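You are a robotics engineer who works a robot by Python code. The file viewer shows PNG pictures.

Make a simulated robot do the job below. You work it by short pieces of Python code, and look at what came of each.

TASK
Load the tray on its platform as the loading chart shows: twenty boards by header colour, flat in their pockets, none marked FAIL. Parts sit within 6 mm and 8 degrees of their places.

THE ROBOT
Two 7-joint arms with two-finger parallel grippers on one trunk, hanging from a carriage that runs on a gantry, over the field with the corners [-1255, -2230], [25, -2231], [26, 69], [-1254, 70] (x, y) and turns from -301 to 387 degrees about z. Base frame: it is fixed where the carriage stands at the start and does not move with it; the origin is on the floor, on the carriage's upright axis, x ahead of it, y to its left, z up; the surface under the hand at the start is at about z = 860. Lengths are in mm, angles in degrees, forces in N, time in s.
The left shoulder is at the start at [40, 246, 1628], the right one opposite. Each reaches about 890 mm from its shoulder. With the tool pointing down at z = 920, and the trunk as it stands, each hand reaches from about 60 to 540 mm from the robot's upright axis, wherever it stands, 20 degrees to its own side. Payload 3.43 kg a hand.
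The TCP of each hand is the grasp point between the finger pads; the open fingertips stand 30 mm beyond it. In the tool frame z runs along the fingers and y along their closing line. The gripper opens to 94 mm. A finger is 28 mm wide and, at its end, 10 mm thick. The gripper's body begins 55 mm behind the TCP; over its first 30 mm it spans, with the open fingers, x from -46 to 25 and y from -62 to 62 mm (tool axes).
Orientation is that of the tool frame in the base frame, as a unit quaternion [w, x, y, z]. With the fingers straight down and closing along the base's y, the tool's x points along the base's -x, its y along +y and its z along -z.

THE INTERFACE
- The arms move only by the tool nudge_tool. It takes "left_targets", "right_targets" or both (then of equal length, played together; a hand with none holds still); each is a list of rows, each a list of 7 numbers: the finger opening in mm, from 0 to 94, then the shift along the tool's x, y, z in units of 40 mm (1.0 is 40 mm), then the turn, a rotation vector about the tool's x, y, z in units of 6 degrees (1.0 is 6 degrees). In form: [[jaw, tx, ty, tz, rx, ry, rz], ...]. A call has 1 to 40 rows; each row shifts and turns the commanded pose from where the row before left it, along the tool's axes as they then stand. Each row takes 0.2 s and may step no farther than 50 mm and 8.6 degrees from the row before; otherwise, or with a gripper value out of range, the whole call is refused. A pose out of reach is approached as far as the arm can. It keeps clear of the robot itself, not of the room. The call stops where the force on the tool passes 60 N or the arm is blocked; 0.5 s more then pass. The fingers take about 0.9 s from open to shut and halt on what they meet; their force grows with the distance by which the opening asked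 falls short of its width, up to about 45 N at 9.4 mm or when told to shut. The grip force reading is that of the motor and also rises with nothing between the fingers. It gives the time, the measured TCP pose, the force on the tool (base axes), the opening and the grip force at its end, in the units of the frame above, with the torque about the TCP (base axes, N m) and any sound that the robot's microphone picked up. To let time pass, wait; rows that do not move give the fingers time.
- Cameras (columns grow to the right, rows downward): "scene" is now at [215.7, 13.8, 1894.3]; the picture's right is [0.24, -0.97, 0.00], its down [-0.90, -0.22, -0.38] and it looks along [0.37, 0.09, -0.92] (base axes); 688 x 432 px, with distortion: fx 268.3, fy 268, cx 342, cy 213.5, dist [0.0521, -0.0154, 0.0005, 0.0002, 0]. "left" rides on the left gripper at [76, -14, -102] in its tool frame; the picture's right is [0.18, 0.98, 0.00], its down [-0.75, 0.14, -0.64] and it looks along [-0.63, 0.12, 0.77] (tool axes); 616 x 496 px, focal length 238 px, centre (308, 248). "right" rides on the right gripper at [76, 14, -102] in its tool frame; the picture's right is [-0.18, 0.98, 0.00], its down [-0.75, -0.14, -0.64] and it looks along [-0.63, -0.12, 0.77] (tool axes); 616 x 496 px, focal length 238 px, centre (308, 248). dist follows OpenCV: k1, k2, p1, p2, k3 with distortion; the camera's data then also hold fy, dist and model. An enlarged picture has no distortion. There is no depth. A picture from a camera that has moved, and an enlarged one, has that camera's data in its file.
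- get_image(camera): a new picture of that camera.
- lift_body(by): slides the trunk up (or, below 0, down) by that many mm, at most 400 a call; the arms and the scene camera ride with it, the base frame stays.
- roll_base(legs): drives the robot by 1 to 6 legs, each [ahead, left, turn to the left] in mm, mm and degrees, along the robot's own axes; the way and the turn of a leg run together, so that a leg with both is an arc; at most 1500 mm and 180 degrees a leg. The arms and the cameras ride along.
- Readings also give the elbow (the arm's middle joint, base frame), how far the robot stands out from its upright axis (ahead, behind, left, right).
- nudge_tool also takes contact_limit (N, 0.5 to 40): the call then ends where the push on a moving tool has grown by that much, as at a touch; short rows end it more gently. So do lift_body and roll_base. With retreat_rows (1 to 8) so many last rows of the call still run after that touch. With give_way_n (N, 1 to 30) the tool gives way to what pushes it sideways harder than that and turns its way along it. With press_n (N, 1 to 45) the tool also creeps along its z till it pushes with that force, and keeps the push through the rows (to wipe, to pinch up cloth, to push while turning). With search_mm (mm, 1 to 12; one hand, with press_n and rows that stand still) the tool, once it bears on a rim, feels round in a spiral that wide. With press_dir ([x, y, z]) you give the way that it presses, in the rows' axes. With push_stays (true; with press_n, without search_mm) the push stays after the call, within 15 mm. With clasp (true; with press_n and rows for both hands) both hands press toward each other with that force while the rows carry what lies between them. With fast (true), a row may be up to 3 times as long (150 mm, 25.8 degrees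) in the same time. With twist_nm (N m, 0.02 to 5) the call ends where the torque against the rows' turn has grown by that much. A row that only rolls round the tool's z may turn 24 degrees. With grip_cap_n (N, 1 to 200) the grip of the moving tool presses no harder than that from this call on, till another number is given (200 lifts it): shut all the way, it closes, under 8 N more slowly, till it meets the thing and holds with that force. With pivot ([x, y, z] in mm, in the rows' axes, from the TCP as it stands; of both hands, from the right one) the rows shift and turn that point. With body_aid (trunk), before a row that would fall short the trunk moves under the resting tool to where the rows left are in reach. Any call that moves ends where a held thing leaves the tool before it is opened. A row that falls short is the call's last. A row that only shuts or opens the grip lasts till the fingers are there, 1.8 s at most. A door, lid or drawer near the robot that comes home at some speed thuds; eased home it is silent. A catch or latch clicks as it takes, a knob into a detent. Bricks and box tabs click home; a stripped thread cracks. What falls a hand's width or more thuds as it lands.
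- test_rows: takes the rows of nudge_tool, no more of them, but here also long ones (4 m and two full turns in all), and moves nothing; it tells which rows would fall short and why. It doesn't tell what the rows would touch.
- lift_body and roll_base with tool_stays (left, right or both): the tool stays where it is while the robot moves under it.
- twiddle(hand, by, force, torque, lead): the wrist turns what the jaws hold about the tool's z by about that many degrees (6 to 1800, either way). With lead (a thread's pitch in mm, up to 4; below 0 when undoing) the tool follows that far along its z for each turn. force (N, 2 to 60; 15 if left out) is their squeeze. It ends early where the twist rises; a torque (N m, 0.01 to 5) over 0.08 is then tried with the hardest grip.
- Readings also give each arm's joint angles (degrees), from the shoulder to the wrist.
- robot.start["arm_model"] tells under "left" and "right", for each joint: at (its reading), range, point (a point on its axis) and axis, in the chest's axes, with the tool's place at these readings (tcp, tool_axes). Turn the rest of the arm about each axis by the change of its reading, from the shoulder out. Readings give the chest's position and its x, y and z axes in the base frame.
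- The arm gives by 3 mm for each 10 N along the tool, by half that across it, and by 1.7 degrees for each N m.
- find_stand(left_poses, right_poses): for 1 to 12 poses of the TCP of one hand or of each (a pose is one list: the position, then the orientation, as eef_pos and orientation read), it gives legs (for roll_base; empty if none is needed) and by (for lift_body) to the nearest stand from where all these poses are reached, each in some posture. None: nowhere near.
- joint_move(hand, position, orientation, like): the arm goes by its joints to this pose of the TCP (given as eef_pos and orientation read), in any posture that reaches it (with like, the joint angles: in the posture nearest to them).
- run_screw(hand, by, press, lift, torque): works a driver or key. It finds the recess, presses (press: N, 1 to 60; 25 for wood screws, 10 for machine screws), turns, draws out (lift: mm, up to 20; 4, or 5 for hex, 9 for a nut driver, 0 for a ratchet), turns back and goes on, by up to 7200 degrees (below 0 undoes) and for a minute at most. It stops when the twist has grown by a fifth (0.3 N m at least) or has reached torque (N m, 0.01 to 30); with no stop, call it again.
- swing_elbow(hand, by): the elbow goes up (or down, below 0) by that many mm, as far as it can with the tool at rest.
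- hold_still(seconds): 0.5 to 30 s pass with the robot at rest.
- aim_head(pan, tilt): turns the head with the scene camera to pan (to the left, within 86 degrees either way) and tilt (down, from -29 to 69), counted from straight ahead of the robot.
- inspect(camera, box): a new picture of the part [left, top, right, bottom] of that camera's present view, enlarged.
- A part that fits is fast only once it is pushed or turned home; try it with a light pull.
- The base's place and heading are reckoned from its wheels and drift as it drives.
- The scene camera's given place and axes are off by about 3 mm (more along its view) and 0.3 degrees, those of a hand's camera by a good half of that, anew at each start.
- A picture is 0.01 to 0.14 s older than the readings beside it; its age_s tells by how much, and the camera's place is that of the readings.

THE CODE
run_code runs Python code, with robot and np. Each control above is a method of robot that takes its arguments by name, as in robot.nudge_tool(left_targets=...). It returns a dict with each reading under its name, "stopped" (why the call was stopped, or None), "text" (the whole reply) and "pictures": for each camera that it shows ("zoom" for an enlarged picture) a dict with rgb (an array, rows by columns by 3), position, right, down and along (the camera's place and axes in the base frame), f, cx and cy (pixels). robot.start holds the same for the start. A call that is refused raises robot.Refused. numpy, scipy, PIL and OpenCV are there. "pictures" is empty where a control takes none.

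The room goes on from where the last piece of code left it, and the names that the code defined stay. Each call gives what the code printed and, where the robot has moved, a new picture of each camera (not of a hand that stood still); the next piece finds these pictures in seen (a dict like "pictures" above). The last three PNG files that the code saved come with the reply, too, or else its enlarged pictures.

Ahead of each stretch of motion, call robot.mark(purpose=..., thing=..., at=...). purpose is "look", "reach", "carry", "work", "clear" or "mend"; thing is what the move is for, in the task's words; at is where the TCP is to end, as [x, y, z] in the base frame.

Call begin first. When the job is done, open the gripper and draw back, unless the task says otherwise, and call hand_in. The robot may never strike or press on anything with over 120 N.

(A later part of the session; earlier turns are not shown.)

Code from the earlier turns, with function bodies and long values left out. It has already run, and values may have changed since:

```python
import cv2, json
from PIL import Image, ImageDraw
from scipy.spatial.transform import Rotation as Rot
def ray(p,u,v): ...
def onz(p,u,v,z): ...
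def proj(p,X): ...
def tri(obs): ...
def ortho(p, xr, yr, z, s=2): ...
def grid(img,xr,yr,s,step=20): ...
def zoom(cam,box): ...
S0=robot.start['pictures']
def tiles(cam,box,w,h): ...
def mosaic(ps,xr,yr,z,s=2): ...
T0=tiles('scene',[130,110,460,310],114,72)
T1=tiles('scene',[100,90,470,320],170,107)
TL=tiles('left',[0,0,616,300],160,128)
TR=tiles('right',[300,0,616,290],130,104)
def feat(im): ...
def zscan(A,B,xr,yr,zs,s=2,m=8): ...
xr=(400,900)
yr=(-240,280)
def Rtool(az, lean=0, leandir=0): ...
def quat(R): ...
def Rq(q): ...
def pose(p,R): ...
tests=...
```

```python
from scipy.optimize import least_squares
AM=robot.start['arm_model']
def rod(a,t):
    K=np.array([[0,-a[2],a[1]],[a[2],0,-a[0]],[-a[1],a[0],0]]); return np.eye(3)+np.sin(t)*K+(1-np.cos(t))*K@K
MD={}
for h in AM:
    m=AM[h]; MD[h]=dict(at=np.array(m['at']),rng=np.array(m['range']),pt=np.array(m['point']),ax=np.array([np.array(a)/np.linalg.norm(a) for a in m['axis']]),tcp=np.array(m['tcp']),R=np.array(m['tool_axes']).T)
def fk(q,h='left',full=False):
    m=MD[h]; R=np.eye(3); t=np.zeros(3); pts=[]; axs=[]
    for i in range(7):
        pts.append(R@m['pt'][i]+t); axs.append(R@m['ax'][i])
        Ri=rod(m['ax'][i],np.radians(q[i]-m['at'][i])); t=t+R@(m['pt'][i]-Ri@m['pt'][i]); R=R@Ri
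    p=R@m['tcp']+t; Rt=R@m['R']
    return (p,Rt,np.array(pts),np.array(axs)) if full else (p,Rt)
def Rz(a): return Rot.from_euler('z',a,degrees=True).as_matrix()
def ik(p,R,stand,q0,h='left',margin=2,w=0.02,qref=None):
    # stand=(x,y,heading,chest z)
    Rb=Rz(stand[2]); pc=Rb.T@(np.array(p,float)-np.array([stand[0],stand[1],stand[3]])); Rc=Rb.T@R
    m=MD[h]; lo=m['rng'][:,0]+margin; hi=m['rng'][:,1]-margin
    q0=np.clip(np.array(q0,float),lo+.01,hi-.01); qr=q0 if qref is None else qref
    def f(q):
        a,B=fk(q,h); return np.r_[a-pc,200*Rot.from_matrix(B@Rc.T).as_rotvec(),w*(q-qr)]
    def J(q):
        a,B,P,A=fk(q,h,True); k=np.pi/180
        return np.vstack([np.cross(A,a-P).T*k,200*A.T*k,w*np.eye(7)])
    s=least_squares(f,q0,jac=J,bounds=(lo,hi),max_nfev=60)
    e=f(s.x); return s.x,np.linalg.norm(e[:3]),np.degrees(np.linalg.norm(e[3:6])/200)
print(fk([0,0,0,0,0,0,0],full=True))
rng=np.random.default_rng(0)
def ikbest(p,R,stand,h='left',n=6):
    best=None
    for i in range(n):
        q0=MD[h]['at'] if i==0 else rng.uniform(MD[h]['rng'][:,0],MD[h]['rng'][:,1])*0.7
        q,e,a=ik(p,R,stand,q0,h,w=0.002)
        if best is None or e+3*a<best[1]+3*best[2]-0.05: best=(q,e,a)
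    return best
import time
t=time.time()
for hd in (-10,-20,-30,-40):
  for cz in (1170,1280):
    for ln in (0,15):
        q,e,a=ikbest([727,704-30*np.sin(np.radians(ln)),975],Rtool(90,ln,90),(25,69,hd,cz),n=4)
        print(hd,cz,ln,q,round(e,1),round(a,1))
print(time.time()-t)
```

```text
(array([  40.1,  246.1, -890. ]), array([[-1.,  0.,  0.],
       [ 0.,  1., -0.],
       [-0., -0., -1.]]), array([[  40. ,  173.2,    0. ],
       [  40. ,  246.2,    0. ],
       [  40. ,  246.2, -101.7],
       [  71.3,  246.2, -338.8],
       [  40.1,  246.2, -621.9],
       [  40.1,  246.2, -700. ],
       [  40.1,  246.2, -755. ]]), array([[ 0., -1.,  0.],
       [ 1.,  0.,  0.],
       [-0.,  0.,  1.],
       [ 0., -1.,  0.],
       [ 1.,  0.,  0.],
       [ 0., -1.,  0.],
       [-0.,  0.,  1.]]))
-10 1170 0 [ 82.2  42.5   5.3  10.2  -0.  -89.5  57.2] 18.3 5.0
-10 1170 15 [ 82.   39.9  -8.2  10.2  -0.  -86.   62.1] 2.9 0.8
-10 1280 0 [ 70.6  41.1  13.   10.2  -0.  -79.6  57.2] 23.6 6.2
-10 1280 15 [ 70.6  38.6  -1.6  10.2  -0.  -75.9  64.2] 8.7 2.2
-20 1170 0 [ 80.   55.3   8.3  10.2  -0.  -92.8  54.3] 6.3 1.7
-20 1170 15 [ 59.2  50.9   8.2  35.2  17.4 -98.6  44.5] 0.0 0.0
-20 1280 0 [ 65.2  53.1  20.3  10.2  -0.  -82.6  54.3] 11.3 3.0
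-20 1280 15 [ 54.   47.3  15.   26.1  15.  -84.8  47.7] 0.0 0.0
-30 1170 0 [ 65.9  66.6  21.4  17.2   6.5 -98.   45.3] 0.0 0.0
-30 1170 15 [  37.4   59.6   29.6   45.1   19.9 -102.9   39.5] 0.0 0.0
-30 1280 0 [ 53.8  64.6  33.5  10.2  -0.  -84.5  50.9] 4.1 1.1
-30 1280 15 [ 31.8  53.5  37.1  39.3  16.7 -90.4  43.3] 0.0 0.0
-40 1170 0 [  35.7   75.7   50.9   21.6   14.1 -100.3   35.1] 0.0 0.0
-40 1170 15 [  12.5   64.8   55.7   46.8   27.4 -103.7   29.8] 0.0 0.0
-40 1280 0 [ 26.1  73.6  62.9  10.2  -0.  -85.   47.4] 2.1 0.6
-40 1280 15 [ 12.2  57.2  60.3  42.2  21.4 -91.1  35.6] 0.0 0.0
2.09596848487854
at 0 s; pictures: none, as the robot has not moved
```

```python
def gpose(H,hd,opt,lean,depth=7):
    # H: header top centre; hd: header direction; opt: tool az - hd; lean about closing axis
    if opt in(0,180,-180): ld=hd
    else: ld=hd-90
    R=Rtool(hd+opt,lean,ld)
    tip=np.array(H,float)+[0,0,-depth+14*abs(np.sin(np.radians(lean)))]
    return tip-30*R[:,2],R
QREF=np.array([45,35,15,75,0,-90,0.])
def world(stand,P): return P@Rz(stand[2]).T+np.array([stand[0],stand[1],stand[3]])
def feas(p,R,st,margin=6):
    best=None
    for q0 in (QREF,np.array([20,70,60,60,20,-90,0.]),np.array([50,10,-40,80,-20,-90,0.])):
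        a,B=fk(q0); Rc=Rz(st[2]).T@R
        q0=q0.copy(); d=B.T@Rc; q0[6]=np.clip(q0[6]-np.degrees(np.arctan2(d[1,0],d[0,0])),-160,160)
        q,e,an=ik(p,R,st,q0,margin=margin,w=0.01)
        if e<0.7 and an<0.3 and q[3]>24: return q
    return None
picks={'W1':(697,32,180),'R1':(758,-98,0),'W2':(783,-203,-12),'B0':(878,36,-15),'Y1':(665,54,0),'Y2':(600,-44,180),'Y3':(665,-98,0),'W3':(665,-176,0),
'Y4':(506,109,180),'Y5':(571,54,0),'B1':(506,-44,180),'R2':(506,-120,180),'W4':(506,-197,180),'R3':(476,54,0),'R4':(476,-22,0),'R5':(476,-176,0),'U4':(822,155,-42),'U2':(601,177,-85),'U1':(522,190,-42)}
t=time.time()
for st in [(25,69,-40,1250),(25,69,-40,1320),(25,69,-30,1300),(25,69,-30,1380),(25,69,-15,1380)]:
    print('STAND',st)
    for i in range(4,-1,-1):
        s=''
        for j in range(3,-1,-1):
            c=''
            for nm,opt,ln in (('a',0,0),('l',0,15),('2',180,0),('b',-90,0)):
                c+=nm if feas(*gpose([447+70*i,387+105.5*j,949],90,opt,ln),st) is not None else '.'
            s+=c+' '
        print('  ',s)
    s=''
    for k,(x,y,hd) in picks.items():
        c=''
        for nm,opt,ln in (('a',0,0),('l',0,15),('2',180,0),('b',-90,0)):
            c+=nm if feas(*gpose([x,y,883],hd,opt,ln),st) is not None else '.'
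        s+=k+':'+c+' '
    print('  ',s,round(time.time()-t))
```

```text
STAND (25, 69, -40, 1250)
   .l.. .l.. .... .... 
   al2b .... .... .... 
   .... .... .... .... 
   .... .... .... .... 
   .... .... .... .... 
   W1:.... R1:al2b W2:.l.. B0:.l.. Y1:.l.. Y2:.... Y3:.l.. W3:al2b Y4:.... Y5:.... B1:.... R2:.... W4:.... R3:.... R4:.... R5:.... U4:al2b U2:..2. U1:....  9
STAND (25, 69, -40, 1320)
   .l.. al2b .l.. .... 
   al2b .l.. .... .... 
   al2b .l.. .... .... 
   .l.. .... .... .... 
   .l.. .... .... .... 
   W1:a.2b R1:al2b W2:.... B0:.l.. Y1:al2b Y2:.... Y3:al2b W3:al2b Y4:.... Y5:.l.. B1:.... R2:.... W4:a.2b R3:.l.. R4:.l.. R5:al2b U4:al2b U2:..2. U1:.l..  16
STAND (25, 69, -30, 1300)
   .l.. al2b .l.. .... 
   al2b .l.. .... .... 
   .l.. .... .... .... 
   .l.. .... .... .... 
   .... .... .... .... 
   W1:al2b R1:.l.. W2:.... B0:.... Y1:al2b Y2:.... Y3:al2b W3:al2b Y4:.... Y5:.l.. B1:.... R2:.... W4:a.2b R3:.l.. R4:.l.. R5:al2b U4:al2b U2:.... U1:.l..  24
STAND (25, 69, -30, 1380)
   .... al2b al2b al2b 
   al2b al2b al2b .l.. 
   al2b al2b .l.. .... 
   al2b .l.. .l.. .... 
   al2b .l.. .l.. .... 
   W1:al2b R1:.l.. W2:.... B0:.... Y1:al2b Y2:al2b Y3:al2b W3:.l.. Y4:a.2b Y5:al2b B1:a.2b R2:al2b W4:al2b R3:al2b R4:al2b R5:al2b U4:.l.. U2:al2b U1:al2b  30
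STAND (25, 69, -15, 1380)
   .... .l.. al2b al2b 
   .l.. al2b al2b al2b 
   al2b al2b al2b .... 
   al2b .l.. .l.. .... 
   al2b .l.. .l.. .... 
   W1:a.2b R1:.... W2:.... B0:.... Y1:al2b Y2:al2b Y3:.l.. W3:.... Y4:a.2b Y5:al2b B1:al2b R2:a.2b W4:.... R3:al2b R4:al2b R5:.l.. U4:.... U2:al2b U1:al2b  37
at 0 s; pictures: none, as the robot has not moved
```

```python
t=time.time()
def leans(H,hd,opt,st,L=(0,10,20,30)):
    return ''.join(str(l//10) if feas(*gpose(H,hd,opt,l),st) is not None else '.' for l in L)
for st in [(25,69,-42,1300),(25,69,-42,1380),(25,69,-42,1460)]:
    print('STAND',st)
    for i in range(4,-1,-1):
        print('  ',' '.join(leans([447+70*i,387+105.5*j,949],90,0,st)+'/'+leans([447+70*i,387+105.5*j,949],90,-90,st,(0,)) for j in range(3,-1,-1)))
    print('  ',' '.join(k+':'+leans([x,y,883],hd,0,st)+'/'+leans([x,y,883],hd,-90,st,(0,)) for k,(x,y,hd) in picks.items()),round(time.time()-t))
xr=(380,900); yr=(170,860)
grid(mosaic(TL,xr,yr,985,1.6),xr,yr,1.6).save('m1.png')
grid(mosaic(T0,xr,yr,985,1.6),xr,yr,1.6).save('m2.png')
```

```text
STAND (25, 69, -42, 1300)
   .123/. 0123/0 ..23/. ..../.
   0123/0 ..23/. ..../. ..../.
   .123/. ...3/. ..../. ..../.
   .123/. ...3/. ..../. ..../.
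   ..23/. ...3/. ..../. ..../.
   W1:..../. R1:0123/0 W2:..23/. B0:.123/. Y1:.123/. Y2:..../. Y3:0123/0 W3:0123/0 Y4:..../. Y5:.123/. B1:..../. R2:..../. W4:..../. R3:.123/. R4:..23/. R5:.123/. U4:0123/0 U2:...3/. U1:.123/. 10
STAND (25, 69, -42, 1380)
   ..23/. 0123/0 0123/0 0123/0
   0123/0 0123/0 0123/0 .12./.
   0123/0 0123/0 .123/. ..../.
   0123/0 .123/. .123/. ..../.
   0123/0 .123/. .123/. .123/0
   W1:012./0 R1:0123/0 W2:...3/. B0:..23/. Y1:0123/0 Y2:01../0 Y3:0123/0 W3:0123/0 Y4:0.../0 Y5:0123/0 B1:0.../0 R2:01../0 W4:0123/0 R3:0123/0 R4:0123/0 R5:0123/0 U4:0123/0 U2:0123/0 U1:0123/0 22
STAND (25, 69, -42, 1460)
   ..../. .123/. 0123/0 0123/0
   .123/. 0123/0 0123/0 0123/0
   0123/0 0123/0 0123/0 0123/0
   0123/0 0123/0 0123/0 0123/0
   0123/0 0123/0 0123/0 0123/0
   W1:012./0 R1:..23/. W2:..../. B0:...3/. Y1:0123/0 Y2:012./0 Y3:0123/0 W3:.123/. Y4:012./0 Y5:0123/0 B1:012./0 R2:0123/0 W4:012./0 R3:0123/0 R4:0123/0 R5:0123/0 U4:.123/. U2:0123/0 U1:0123/0 38
at 0 s; pictures: m1.png, m2.png
```

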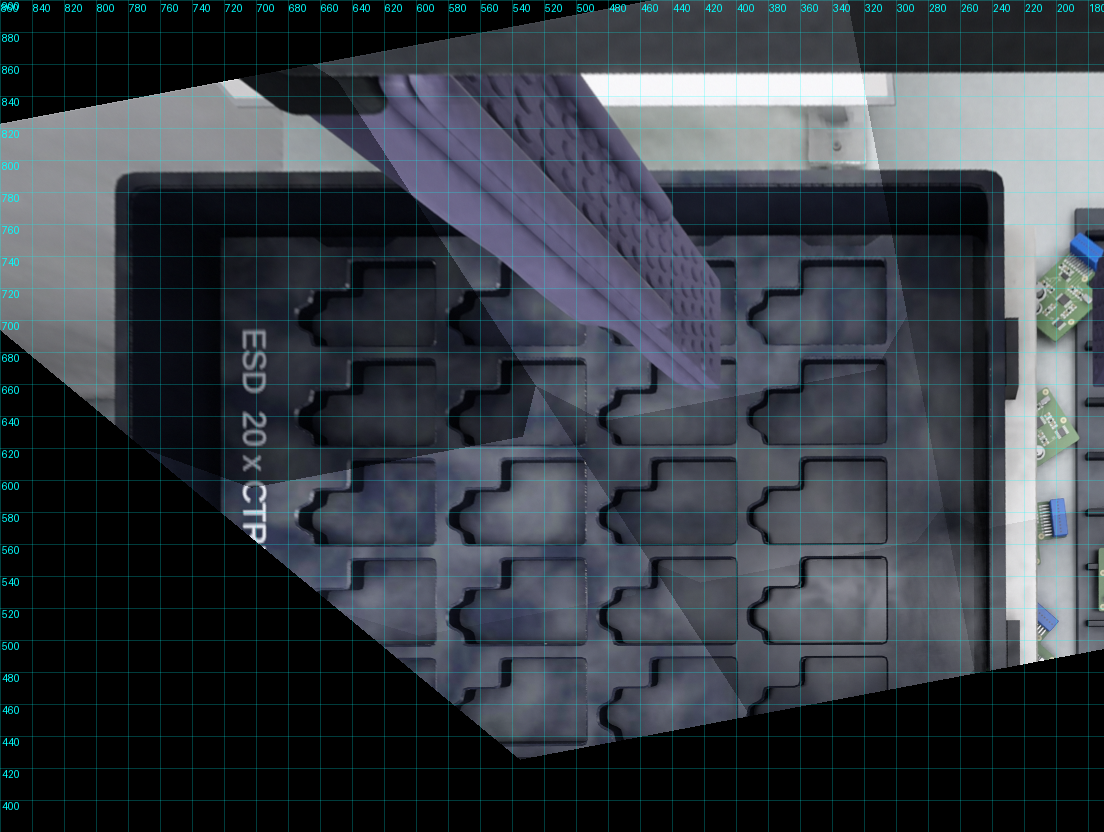

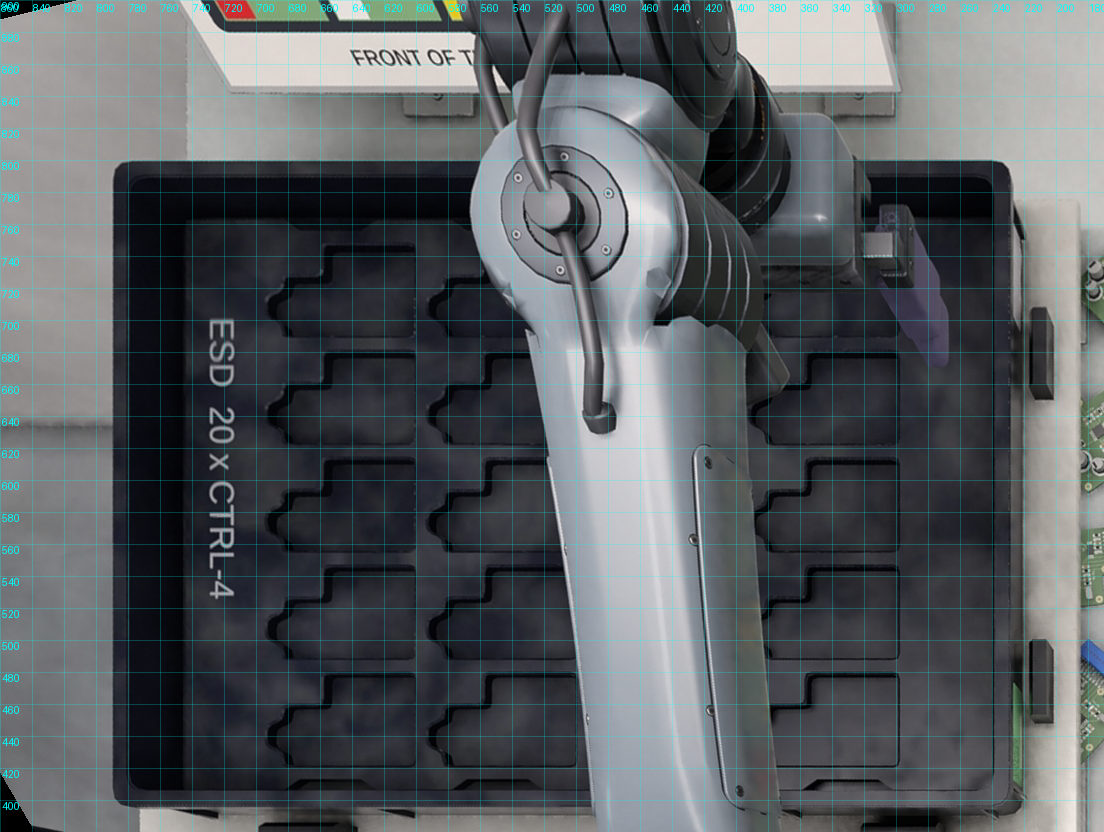

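```python
pr=S0['right']
def zoom_at(cam,p,X,half):
    X=np.array(X,float); c=np.array([X+[a,b,0] for a in(-half,half) for b in(-half,half)])
    uv=proj(p,c); l,t=uv.min(0); r_,b=uv.max(0); H,W=p['rgb'].shape[:2]
    return zoom(cam,[max(0,l),max(0,t),min(W,r_),min(H,b)])
zw=zoom_at('right',pr,[538,-186,873],48)
xr=(490,586); yr=(-226,-146)
grid(mosaic([zw],xr,yr,873,10),xr,yr,10,10).save('m1.png')
zy=zoom_at('right',pr,[634,44,873],50)
xr=(586,682); yr=(4,90)
grid(mosaic([zy],xr,yr,873,10),xr,yr,10,10).save('m2.png')
zf=zoom('right',[130,160,510,340]); Image.fromarray(zf['rgb']).resize((1232,int(zf['rgb'].shape[0]*1232/zf['rgb'].shape[1]))).save('m3.png')
```

```text
at 0 s; pictures: m1.png, m2.png, m3.png
```

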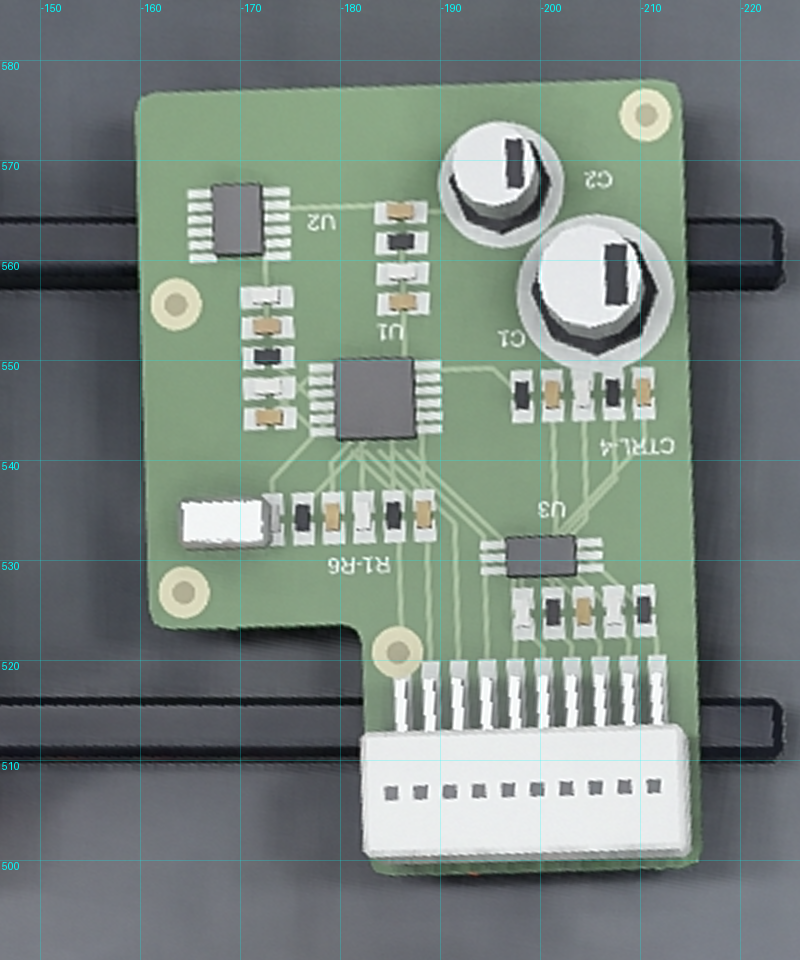

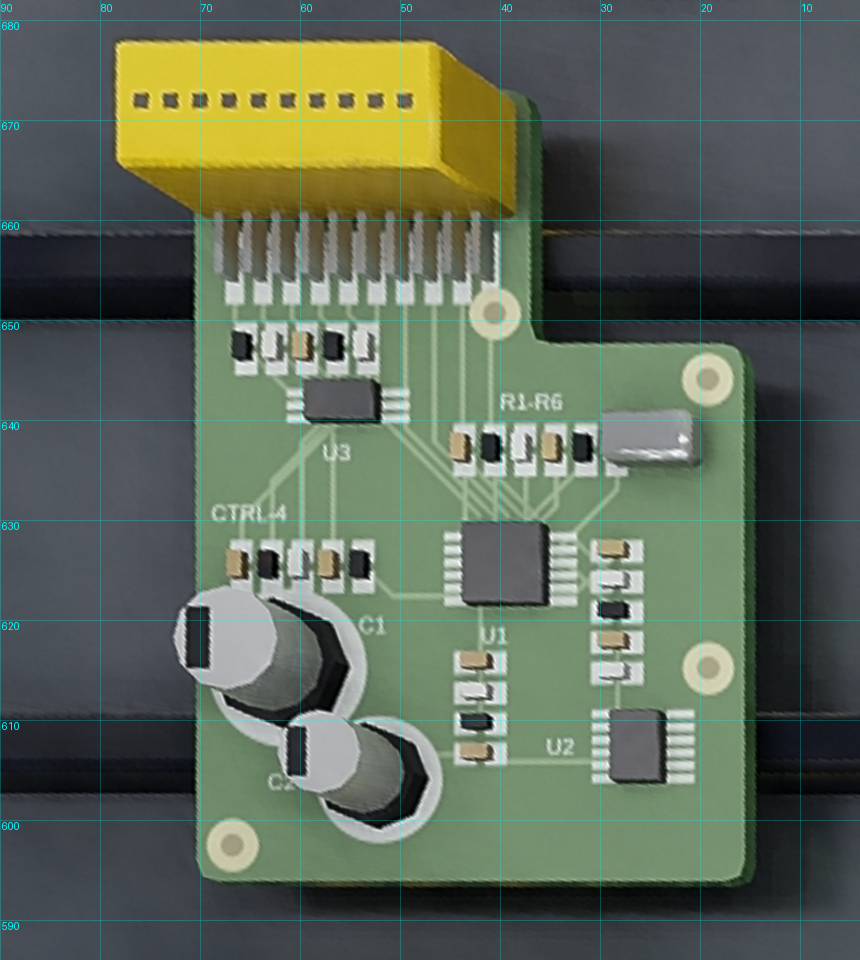

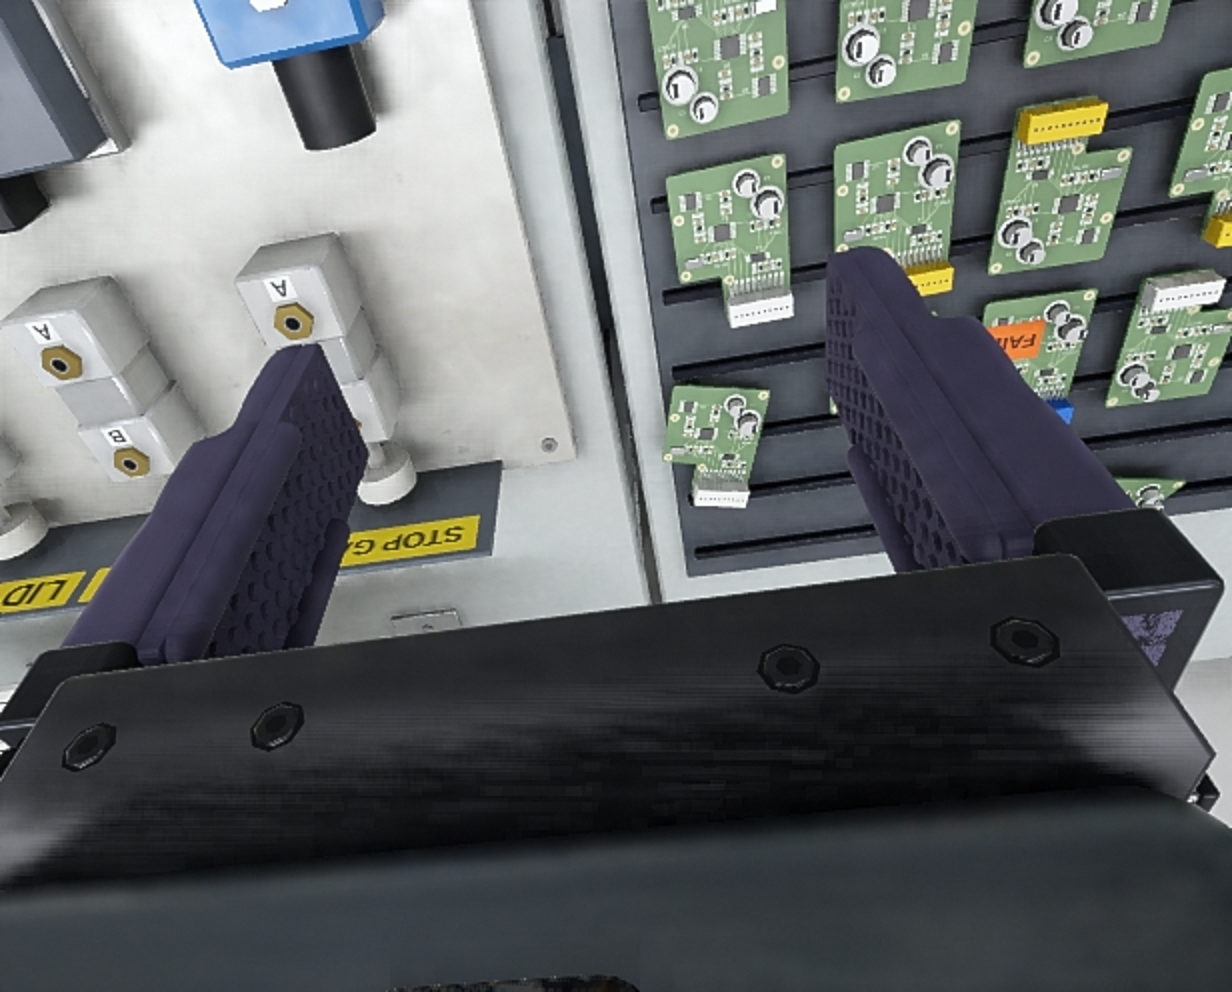

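```python
def rect(p,O,U,V,ur,vr,s):
    # image rows: u decreasing (up=+u); cols: v decreasing (left=+v)
    us=ur[1]-(np.arange(int((ur[1]-ur[0])*s))+.5)/s; vs=vr[1]-(np.arange(int((vr[1]-vr[0])*s))+.5)/s
    Vv,Uu=np.meshgrid(vs,us); P=np.array(O)+Uu[...,None]*np.array(U)+Vv[...,None]*np.array(V)
    uv=proj(p,P).astype(np.float32); H,W=p['rgb'].shape[:2]
    ok=(uv[...,0]>=0)&(uv[...,0]<=W-1)&(uv[...,1]>=0)&(uv[...,1]<=H-1)
    return cv2.remap(p['rgb'],uv[...,0],uv[...,1],cv2.INTER_CUBIC),ok
zf1=zoom('right',[150,190,260,310]); zf2=zoom('right',[370,160,490,290])
P=np.array(robot.start['right_eef_pos']); R=Rq(robot.start['right_orientation'])
ims=[]
for z_,sg in((zf1,-1),(zf2,1)):
    im,_=rect(z_,P+sg*47.1*R[:,1],R[:,2],R[:,0],(-30,45),(-30,30),8)
    im=np.clip(im.astype(float)*2,0,255).astype(np.uint8)
    ims.append(np.array(grid(im,(-30,45),(-30,30),8,10)))
Image.fromarray(np.hstack(ims)).save('m1.png')
# template: origin = header base centre on board top, u = header direction
UR=(-78,12); VR=(-44,22); TS=6
a=np.radians(180+1.25); U=np.array([np.cos(a),np.sin(a),0]); V=np.array([-np.sin(a),np.cos(a),0])
tA,_=rect(zw,[506.0,-199.4,873],U,V,UR,VR,TS)
tB,_=rect(zy,[666.6,54.0,873],[1,0,0],[0,1,0],UR,VR,TS)
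Image.fromarray(np.hstack([np.array(grid(cv2.resize(t_,None,fx=2,fy=2),UR,VR,TS*2,10)) for t_ in(tA,tB)])).save('m2.png')
```

```text
at 0 s; pictures: m1.png, m2.png
```

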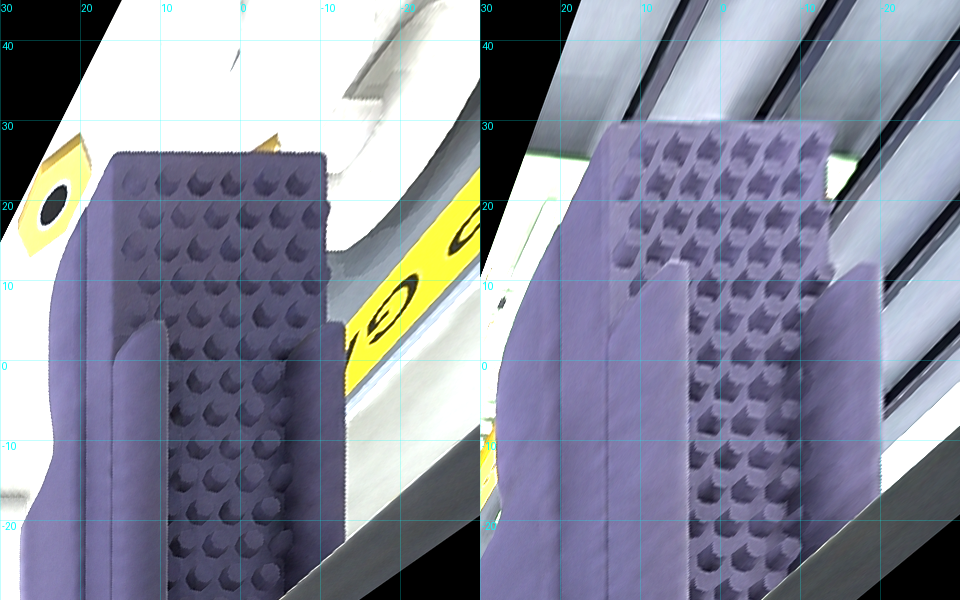

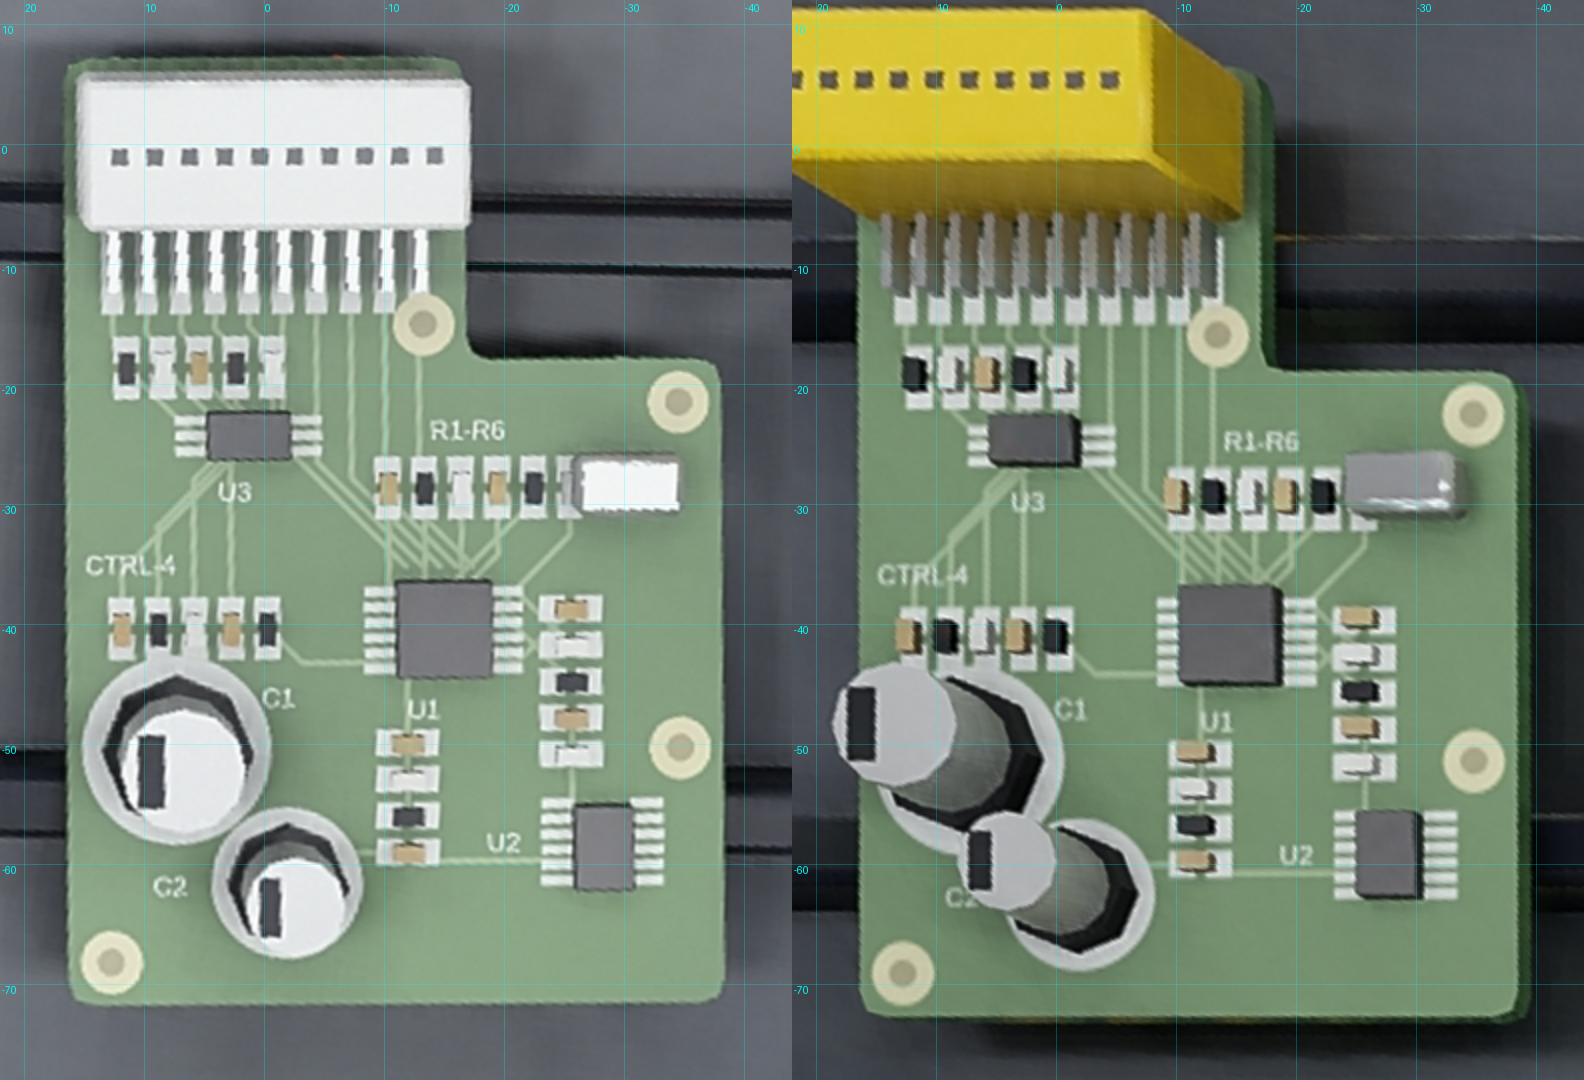

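```python
a=np.radians(180+1.25); U=np.array([np.cos(a),np.sin(a),0]); V=np.array([-np.sin(a),np.cos(a),0])
O0=np.array([505.1,-199.4,873])
def gray(im): return im.astype(np.float32).mean(2)
def gmax(im): return im.astype(np.float32).max(2)
FS=6
FE=[(-16,-13.4,0,3.2,3.2),(-22.5,-34.6,0,3.2,3.2),(-51.3,-34.7,0,3.2,3.2),(-69,12.8,0,3.2,3.2),
(-36,11,0,2.2,4.5),(-30,2.5,0,2.2,3),(-24.8,-17,0,1.8,4.5),(-48,-13,0,2,3),(-59.2,-20,0,2.2,3),
(-19.5,5.5,.3,3.5,7.5),(-25,1.3,.5,3,7),(-29.5,-15,.3,3.2,7),(-41.3,-15,.7,5,7.5),(-46,-25.5,.3,8,3.5),(-55.5,-12,.3,6.5,3.3),(-59.5,-28,.5,5,6),(-40.8,4,.3,2.8,6),
(0,0,10,4.5,14.5)]
FT=[]
for u,v,w,hu,hv in FE:
    hu=round(hu*FS)/FS; hv=round(hv*FS)/FS
    im,_=rect(zw,O0+[0,0,w],U,V,(u-hu,u+hu+1e-6),(v-hv,v+hv+1e-6),FS)
    FT.append((np.array([u,v,w],float),hu,hv,cv2.GaussianBlur(gray(im),(0,0),1.0)))
TW=gray(rect(zw,O0,U,V,(-73,-14),(-39,17),3)[0])
def coarse(p,t,hd,dr=15,das=range(-6,7,2)):
    best=(-1,)
    for da in das:
        R=Rz(hd+da); im,_=rect(p,t,R[:,0],R[:,1],(-73-dr,-14+dr),(-39-dr,17+dr),3)
        c=cv2.matchTemplate(gray(im),cv2.GaussianBlur(TW,(0,0),1),cv2.TM_CCOEFF_NORMED); _,mx,_,loc=cv2.minMaxLoc(c)
        if mx>best[0]: best=(mx,np.array(t,float)+R@[dr-loc[1]/3,dr-loc[0]/3,0],hd+da)
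    return best
def subpix(c):
    _,mx,_,(j,i)=cv2.minMaxLoc(c)
    if i in(0,c.shape[0]-1) or j in(0,c.shape[1]-1): return -1,i,j
    di=.5*(c[i-1,j]-c[i+1,j])/(c[i-1,j]-2*c[i,j]+c[i+1,j]-1e-9); dj=.5*(c[i,j-1]-c[i,j+1])/(c[i,j-1]-2*c[i,j]+c[i,j+1]-1e-9)
    return mx,i+di,j+dj
def match(p,R,t,sr,thr=0.6):
    out=[]
    for k,(c,hu,hv,T) in enumerate(FT):
        s_=min(sr,1.5) if k==len(FT)-1 else sr
        im,ok=rect(p,t+R[:,2]*c[2],R[:,0],R[:,1],(c[0]-hu-s_,c[0]+hu+s_+1e-6),(c[1]-hv-s_,c[1]+hv+s_+1e-6),FS)
        if ok.mean()<0.9: continue
        g=gmax(im) if k==len(FT)-1 else gray(im)
        mx,i,j=subpix(cv2.matchTemplate(cv2.GaussianBlur(g,(0,0),1.0),T,cv2.TM_CCOEFF_NORMED))
        if mx<thr: continue
        X=t+R@(c+[s_-i/FS,s_-j/FS,0]); out.append((k,proj(p,X),mx))
    return out
BSC=1.0
def fitboard(ps,R,t,free='xyzabc',srs=(3,1.5,1),thr=0.6,hdr=True):
    t=np.array(t,float); idx=['xyzabc'.index(c) for c in free]
    for sr in srs:
        obs=[(p,[m for m in match(p,R,t,sr,thr) if hdr or m[0]<len(FT)-1]) for p in ps]; obs=[(p,m) for p,m in obs if m]
        n=sum(len(m) for p,m in obs)
        if n<4: return None
        c0=t+R@[-35,-10,0]
        def mk(x):
            d=np.zeros(6); d[idx]=x; dR=Rot.from_rotvec(np.radians(d[3:])).as_matrix(); return dR@R,c0+dR@(t-c0)+d[:3]
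        def f(x):
            R2,t2=mk(x); e=[]
            for p,m in obs:
                X=np.array([FT[k][0] for k,_,_ in m])*BSC@R2.T+t2; sc=np.linalg.norm(c0-p['position'])/p['f']
                e.append(((proj(p,X)-np.array([uv for _,uv,_ in m]))*sc).ravel())
            return np.concatenate(e)
        s=least_squares(f,np.zeros(len(idx)),loss='soft_l1',f_scale=0.15); R,t=mk(s.x)
    e=f(s.x)
    return dict(R=R,t=t,n=n,rms=float(np.sqrt(np.mean(e**2))),hd=float(np.degrees(np.arctan2(R[1,0],R[0,0]))),obs=obs)
def tilt(R): return np.degrees(np.arcsin(R[2,0])),np.degrees(np.arcsin(R[2,1]))
def show(k,b):
    if b is None: print(k,None); return
    print(k,b['t'],'hd %.1f'%b['hd'],'pitch %.1f roll %.1f'%tilt(b['R']),'n',b['n'],'rms %.2f'%b['rms'])
def cen(t,hd): return np.array(t,float)+Rz(hd)@[-33,-11,0]
ZZ={}
for k in ['W1','Y1','Y2','Y5','B1','W2']:
    x,y,hd=picks[k]; t=np.array([x,y,873.]); ps=[]
    for cam in('scene','left','right'):
        p=zoom_at(cam,S0[cam],cen(t,hd),52); ZZ[k,cam]=p
        mx,t1,h1=coarse(p,t,hd,8)
        b=fitboard([p],Rz(h1),t1,'xyzc'); show(k+' '+cam,b); b=fitboard([p],Rz(h1),t1,'xyc'); show('    ',b); ps.append(p)
```

```text
W1 scene [699.4  31.9 860. ] hd 179.1 pitch 0.0 roll 0.0 n 18 rms 0.07
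     [692.9  31.6 873. ] hd 179.1 pitch 0.0 roll 0.0 n 18 rms 0.21
W1 left [691.1  29.5 870.4] hd 179.4 pitch 0.0 roll 0.0 n 18 rms 0.17
     [689.8  30.8 873. ] hd 179.4 pitch 0.0 roll 0.0 n 18 rms 0.20
W1 right [694.9  32.2 873.8] hd 179.1 pitch 0.0 roll 0.0 n 18 rms 0.18
     [695.5  32.8 873. ] hd 179.1 pitch 0.0 roll 0.0 n 18 rms 0.18
Y1 scene [670.1  53.  861.6] hd -0.3 pitch 0.0 roll 0.0 n 18 rms 0.12
     [665.5  52.6 873. ] hd -0.3 pitch 0.0 roll 0.0 n 18 rms 0.19
Y1 left [662.3  50.4 870.7] hd -0.0 pitch 0.0 roll 0.0 n 18 rms 0.15
     [661.8  51.5 873. ] hd -0.1 pitch 0.0 roll 0.0 n 18 rms 0.19
Y1 right [666.2  53.  873.8] hd -0.3 pitch 0.0 roll 0.0 n 17 rms 0.15
     [666.5  53.6 873. ] hd -0.3 pitch 0.0 roll 0.0 n 17 rms 0.16
Y2 scene [604.6 -44.5 859.3] hd 178.4 pitch 0.0 roll 0.0 n 18 rms 0.07
     [599.  -43.8 873. ] hd 178.4 pitch 0.0 roll 0.0 n 18 rms 0.22
Y2 left [596.1 -47.2 870.7] hd 178.7 pitch 0.0 roll 0.0 n 18 rms 0.26
     [595.5 -45.7 873. ] hd 178.7 pitch 0.0 roll 0.0 n 18 rms 0.27
Y2 right [599.7 -44.1 873.4] hd 178.4 pitch 0.0 roll 0.0 n 18 rms 0.11
     [599.9 -43.9 873. ] hd 178.4 pitch 0.0 roll 0.0 n 18 rms 0.12
Y5 scene [575.3  52.4 861.8] hd -1.1 pitch 0.0 roll 0.0 n 18 rms 0.10
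     [571.8  52.1 873. ] hd -1.1 pitch 0.0 roll 0.0 n 18 rms 0.19
Y5 left [567.4  49.6 870.9] hd -0.8 pitch 0.0 roll 0.0 n 14 rms 0.15
     [567.3  50.7 873. ] hd -0.8 pitch 0.0 roll 0.0 n 14 rms 0.20
Y5 right [571.4  52.7 873.4] hd -1.0 pitch 0.0 roll 0.0 n 17 rms 0.15
     [571.4  53.  873. ] hd -1.0 pitch 0.0 roll 0.0 n 17 rms 0.15
B1 scene [509.6 -45.1 859.3] hd 179.6 pitch 0.0 roll 0.0 n 18 rms 0.05
     [505.2 -44.4 873. ] hd 179.5 pitch 0.0 roll 0.0 n 18 rms 0.22
B1 left [501.3 -48.1 871.2] hd 179.8 pitch 0.0 roll 0.0 n 14 rms 0.18
     [501.2 -46.8 873. ] hd 179.8 pitch 0.0 roll 0.0 n 14 rms 0.22
B1 right [504.8 -44.9 873.4] hd 179.5 pitch 0.0 roll 0.0 n 18 rms 0.14
     [504.9 -44.7 873. ] hd 179.5 pitch 0.0 roll 0.0 n 18 rms 0.14
W2 scene [ 789.9 -204.6  863.7] hd -14.1 pitch 0.0 roll 0.0 n 18 rms 0.15
     [ 785.  -202.7  873. ] hd -14.2 pitch 0.0 roll 0.0 n 18 rms 0.19
W2 left [ 784.7 -207.7  869.5] hd -13.8 pitch 0.0 roll 0.0 n 15 rms 0.22
     [ 782.8 -204.   873. ] hd -13.9 pitch 0.0 roll 0.0 n 16 rms 0.39
W2 right [ 786.5 -204.7  874.1] hd -14.1 pitch 0.0 roll 0.0 n 17 rms 0.12
     [ 787.3 -204.6  873. ] hd -14.1 pitch 0.0 roll 0.0 n 17 rms 0.13
at 0 s; pictures: 082_zoom.png, 083_zoom.png, 084_zoom.png
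```

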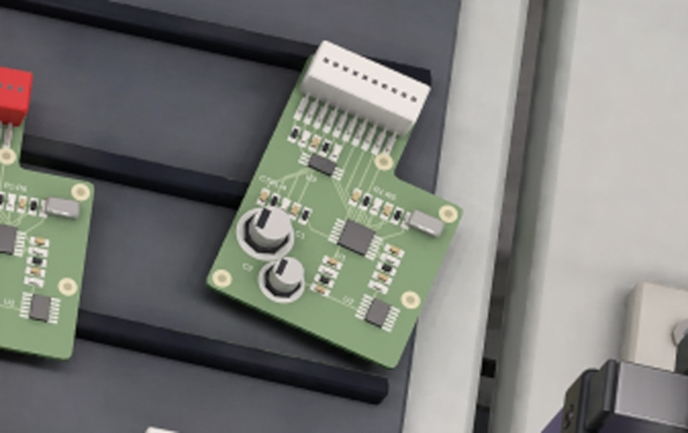

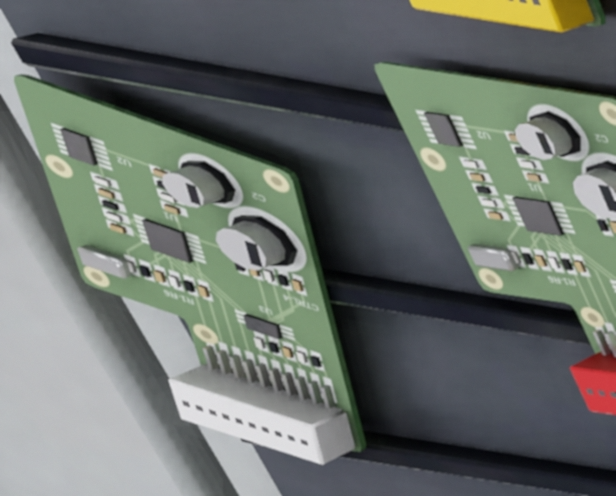

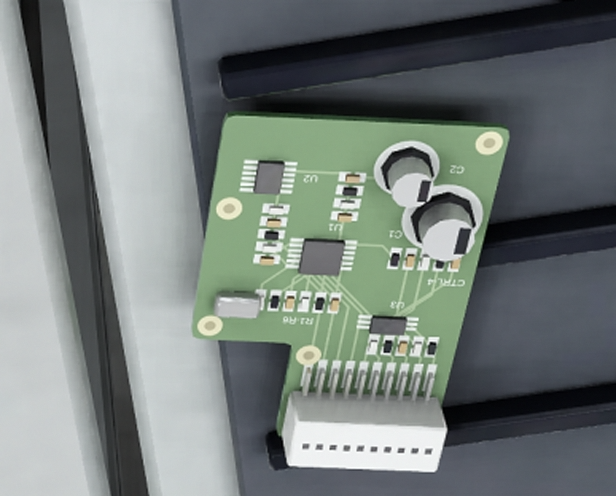

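```python
co=np.array(zw['position']); k_=0.989
O1=co+(O0-co)*k_
def mktemplate(ws):
    global FT,TW
    FT=[]
    for (u,v,_,hu,hv),w in zip(FE,ws):
        hu=round(hu*FS)/FS; hv=round(hv*FS)/FS; u*=k_; v*=k_
        im,_=rect(zw,O1+[0,0,w],U,V,(u-hu,u+hu+1e-6),(v-hv,v+hv+1e-6),FS)
        FT.append((np.array([u,v,w],float),hu,hv,cv2.GaussianBlur(gray(im),(0,0),1.0)))
    TW=gray(rect(zw,O1,U,V,(-73,-14),(-39,17),3)[0])
ws=np.array([f[2] for f in FE],float)
for it in range(3):
    mktemplate(ws)
    num=np.zeros(len(ws)); den=np.zeros(len(ws))+1e-6
    for (k,cam),p in ZZ.items():
        if cam=='scene': continue
        x,y,hd=picks[k]; mx,t1,h1=coarse(p,[x,y,875],hd,8)
        b=fitboard([p],Rz(h1),t1,'xyzc'); R,t=b['R'],b['t']
        cb=np.array([(co-O1)@U,(co-O1)@V,(co-O1)[2]])
        for kk,uv,_ in b['obs'][0][1]:
            c=FT[kk][0]; d=(cb-c)/(cb-c)[2]
            e=uv-proj(p,t+R@c); g=proj(p,t+R@(c+d))-proj(p,t+R@c); sc=np.linalg.norm(t-p['position'])/p['f']
            num[kk]+=e@g*sc*sc; den[kk]+=g@g*sc*sc
    dw=num/den; dw-=dw[:4].mean(); ws[4:]+=dw[4:]
    print(np.round(ws,2).tolist())
mktemplate(ws)
for k in ['W1','Y5']:
    for cam in('scene','left','right'):
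        p=ZZ[k,cam]; x,y,hd=picks[k]; mx,t1,h1=coarse(p,[x,y,875],hd,8)
        show(k+cam,fitboard([p],Rz(h1),t1,'xyzc')); show('   6dof',fitboard([p],Rz(h1),t1))
def overlay(p,R,t,fn=None,sc=1):
    im=Image.fromarray(p['rgb']).resize((p['rgb'].shape[1]*sc,p['rgb'].shape[0]*sc)); d=ImageDraw.Draw(im)
    def pl(P,col): 
        uv=(proj(p,np.array(P,float)@R.T+t)+.5)*sc; d.line([tuple(a) for a in uv],fill=col)
    pl([(6.2,16.3,0),(6.2,-16.4,0),(-18.5,-16.4,0),(-18.5,-37.7,0),(-71.7,-37.7,0),(-71.7,16.3,0),(6.2,16.3,0)],(255,0,255))
    w=ws[-1]; pl([(6,15.4,w),(6,-15.4,w),(-6,-15.4,w),(-6,15.4,w),(6,15.4,w)],(255,0,255))
    if fn: im.save(fn)
    return im
BD={}
ims=[]
for k,(x,y,z,hd) in {'B0':(876,37,868,-15),'U4':(818,154,872,-42),'U2':(603,178,864,-86),'U1':(521,192,864,-42),'U3':(711,231,864,34)}.items():
    t=np.array([x,y,z],float); p=zoom_at('scene',S0['scene'],cen(t,hd),55); ZZ[k,'scene']=p
    mx,t1,h1=coarse(p,t,hd,10); print(k,mx,t1,h1)
    b=fitboard([p],Rz(h1),t1,'xyzabc' if k in('B0','U4') else 'xyc',srs=(4,3,2,1.5,1)); show(k,b); BD[k]=b
    if b: ims.append(np.array(overlay(p,b['R'],b['t']).resize((516,325))))
while len(ims)<6: ims.append(ims[0]*0)
Image.fromarray(np.vstack([np.hstack(ims[:3]),np.hstack(ims[3:])])).save('m1.png')
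```

```text
[0.0, 0.0, 0.0, 0.0, -0.0, -0.01, 0.01, 0.03, 0.04, 0.16, 0.19, 0.14, 0.2, 0.12, 0.13, 0.2, 0.18, 10.84]
[0.0, 0.0, 0.0, 0.0, 0.01, 0.0, 0.03, 0.03, 0.03, 0.18, 0.2, 0.15, 0.2, 0.11, 0.12, 0.19, 0.19, 10.88]
[0.0, 0.0, 0.0, 0.0, 0.02, 0.01, 0.03, 0.03, 0.03, 0.19, 0.21, 0.15, 0.19, 0.11, 0.11, 0.18, 0.2, 10.89]
W1scene [693.9  31.7 871.9] hd 179.1 pitch 0.0 roll 0.0 n 18 rms 0.04
   6dof [693.9  31.7 871.7] hd 179.0 pitch -0.1 roll 0.2 n 18 rms 0.03
W1left [689.2  32.  875.1] hd 179.3 pitch 0.0 roll 0.0 n 18 rms 0.04
   6dof [689.1  32.1 875.3] hd 179.3 pitch 0.1 roll 0.0 n 18 rms 0.04
W1right [692.2  29.  878.2] hd 179.1 pitch 0.0 roll 0.0 n 18 rms 0.08
   6dof [692.4  29.3 877.8] hd 179.1 pitch -0.1 roll -0.1 n 18 rms 0.07
Y5scene [571.8  52.1 871.7] hd -1.1 pitch 0.0 roll 0.0 n 18 rms 0.04
   6dof [571.7  52.  871.9] hd -1.1 pitch -0.1 roll -0.3 n 18 rms 0.03
Y5left [566.8  51.8 875.5] hd -0.8 pitch 0.0 roll 0.0 n 14 rms 0.03
   6dof [566.8  51.8 875.6] hd -0.8 pitch 0.0 roll -0.0 n 14 rms 0.03
Y5right [570.3  49.7 877.3] hd -1.0 pitch 0.0 roll 0.0 n 18 rms 0.07
   6dof [570.3  49.7 877.3] hd -1.1 pitch 0.1 roll 0.1 n 18 rms 0.07
B0 0.16214697062969208 [886.2  36.7 868. ] -13
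B0 [886.5  35.5 861.2] hd -17.3 pitch -15.4 roll -4.7 n 17 rms 0.06
U4 0.3402518928050995 [826.6 151.9 872. ] -48
U4 [824.5 152.  867.5] hd -48.2 pitch 1.7 roll -14.4 n 17 rms 0.05
U2 0.22355565428733826 [602.9 175.3 864. ] -84
U2 [602.6 175.3 864. ] hd -84.1 pitch 0.0 roll 0.0 n 8 rms 0.11
U1 0.051603324711322784 [522.2 192.3 864. ] -42
U1 [521.8 192.  864. ] hd -42.3 pitch 0.0 roll 0.0 n 5 rms 0.18
U3 0.22296510636806488 [710.8 228.9 864. ] 34
U3 [712.2 227.9 864. ] hd 32.1 pitch 0.0 roll 0.0 n 10 rms 0.32
at 0 s; pictures: m1.png
```

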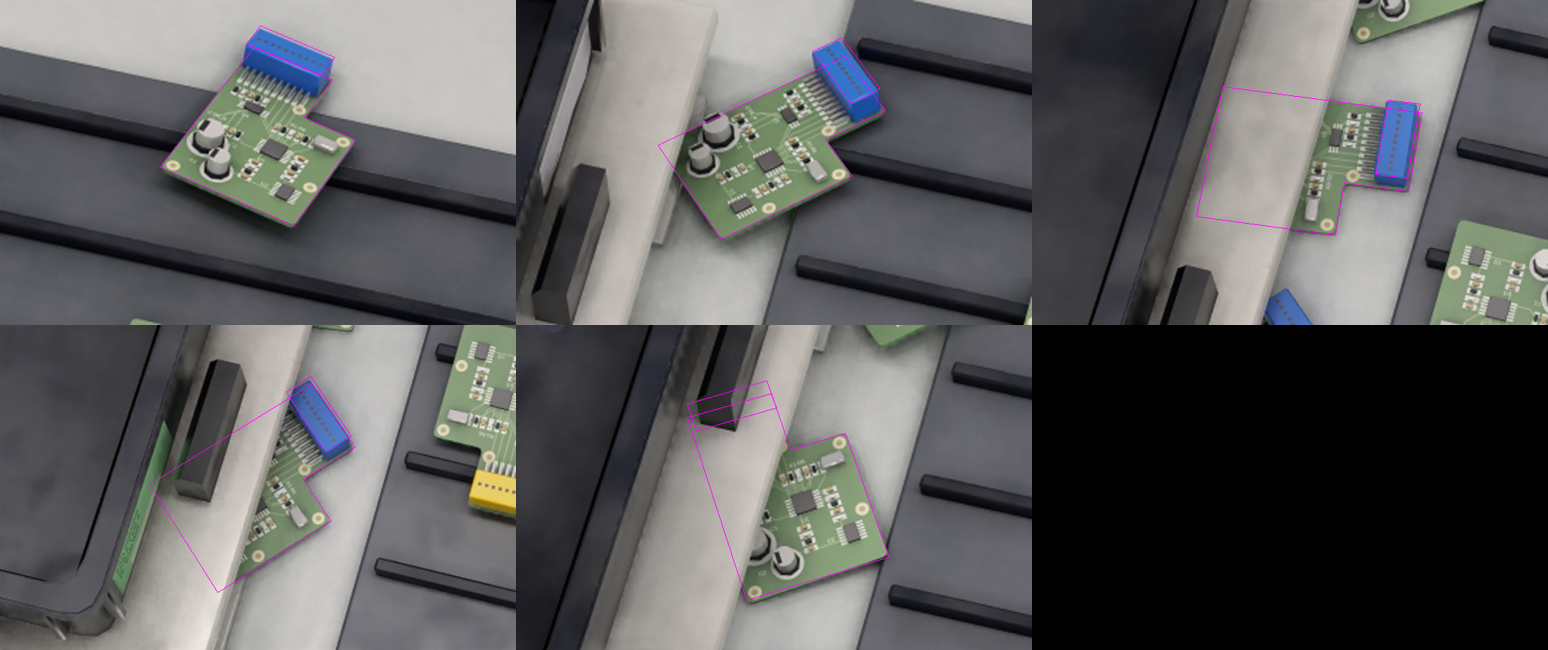

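```python
P=np.array(robot.start['left_eef_pos']); R=Rq(robot.start['left_orientation'])
pl_=S0['left']
print((pl_['position']-P)@R, pl_['right']@R*1000, pl_['down']@R*1000, pl_['along']@R*1000)
zf1=zoom('left',[170,155,273,238]); zf2=zoom('left',[350,185,453,268])
for nm,z_,sg in(('m1.png',zf1,-1),('m2.png',zf2,1)):
    im=Image.fromarray(np.clip((z_['rgb']/255.)**0.6*255,0,255).astype(np.uint8)).resize((1232,992),Image.BICUBIC); d=ImageDraw.Draw(im)
    for x in(-13.5,13.5):
        u,v=(proj(z_,P+R@[x,sg*47.05,28])+.5)*2; d.ellipse([u-3,v-3,u+3,v+3],outline='red'); print(u,v)
    im.save(nm)
```

```text
[  76.5  -13.2 -101.1] [184.1 982.9   0. ] [-753.3  141.1 -642.4] [-631.4  118.2  766.3]
717.1793216565197 739.7661684909621
704.0356991709681 263.04961356515173
245.1994480411571 638.5331502470691
429.3390372404482 228.26439528382184
at 0 s; pictures: m1.png, m2.png
```

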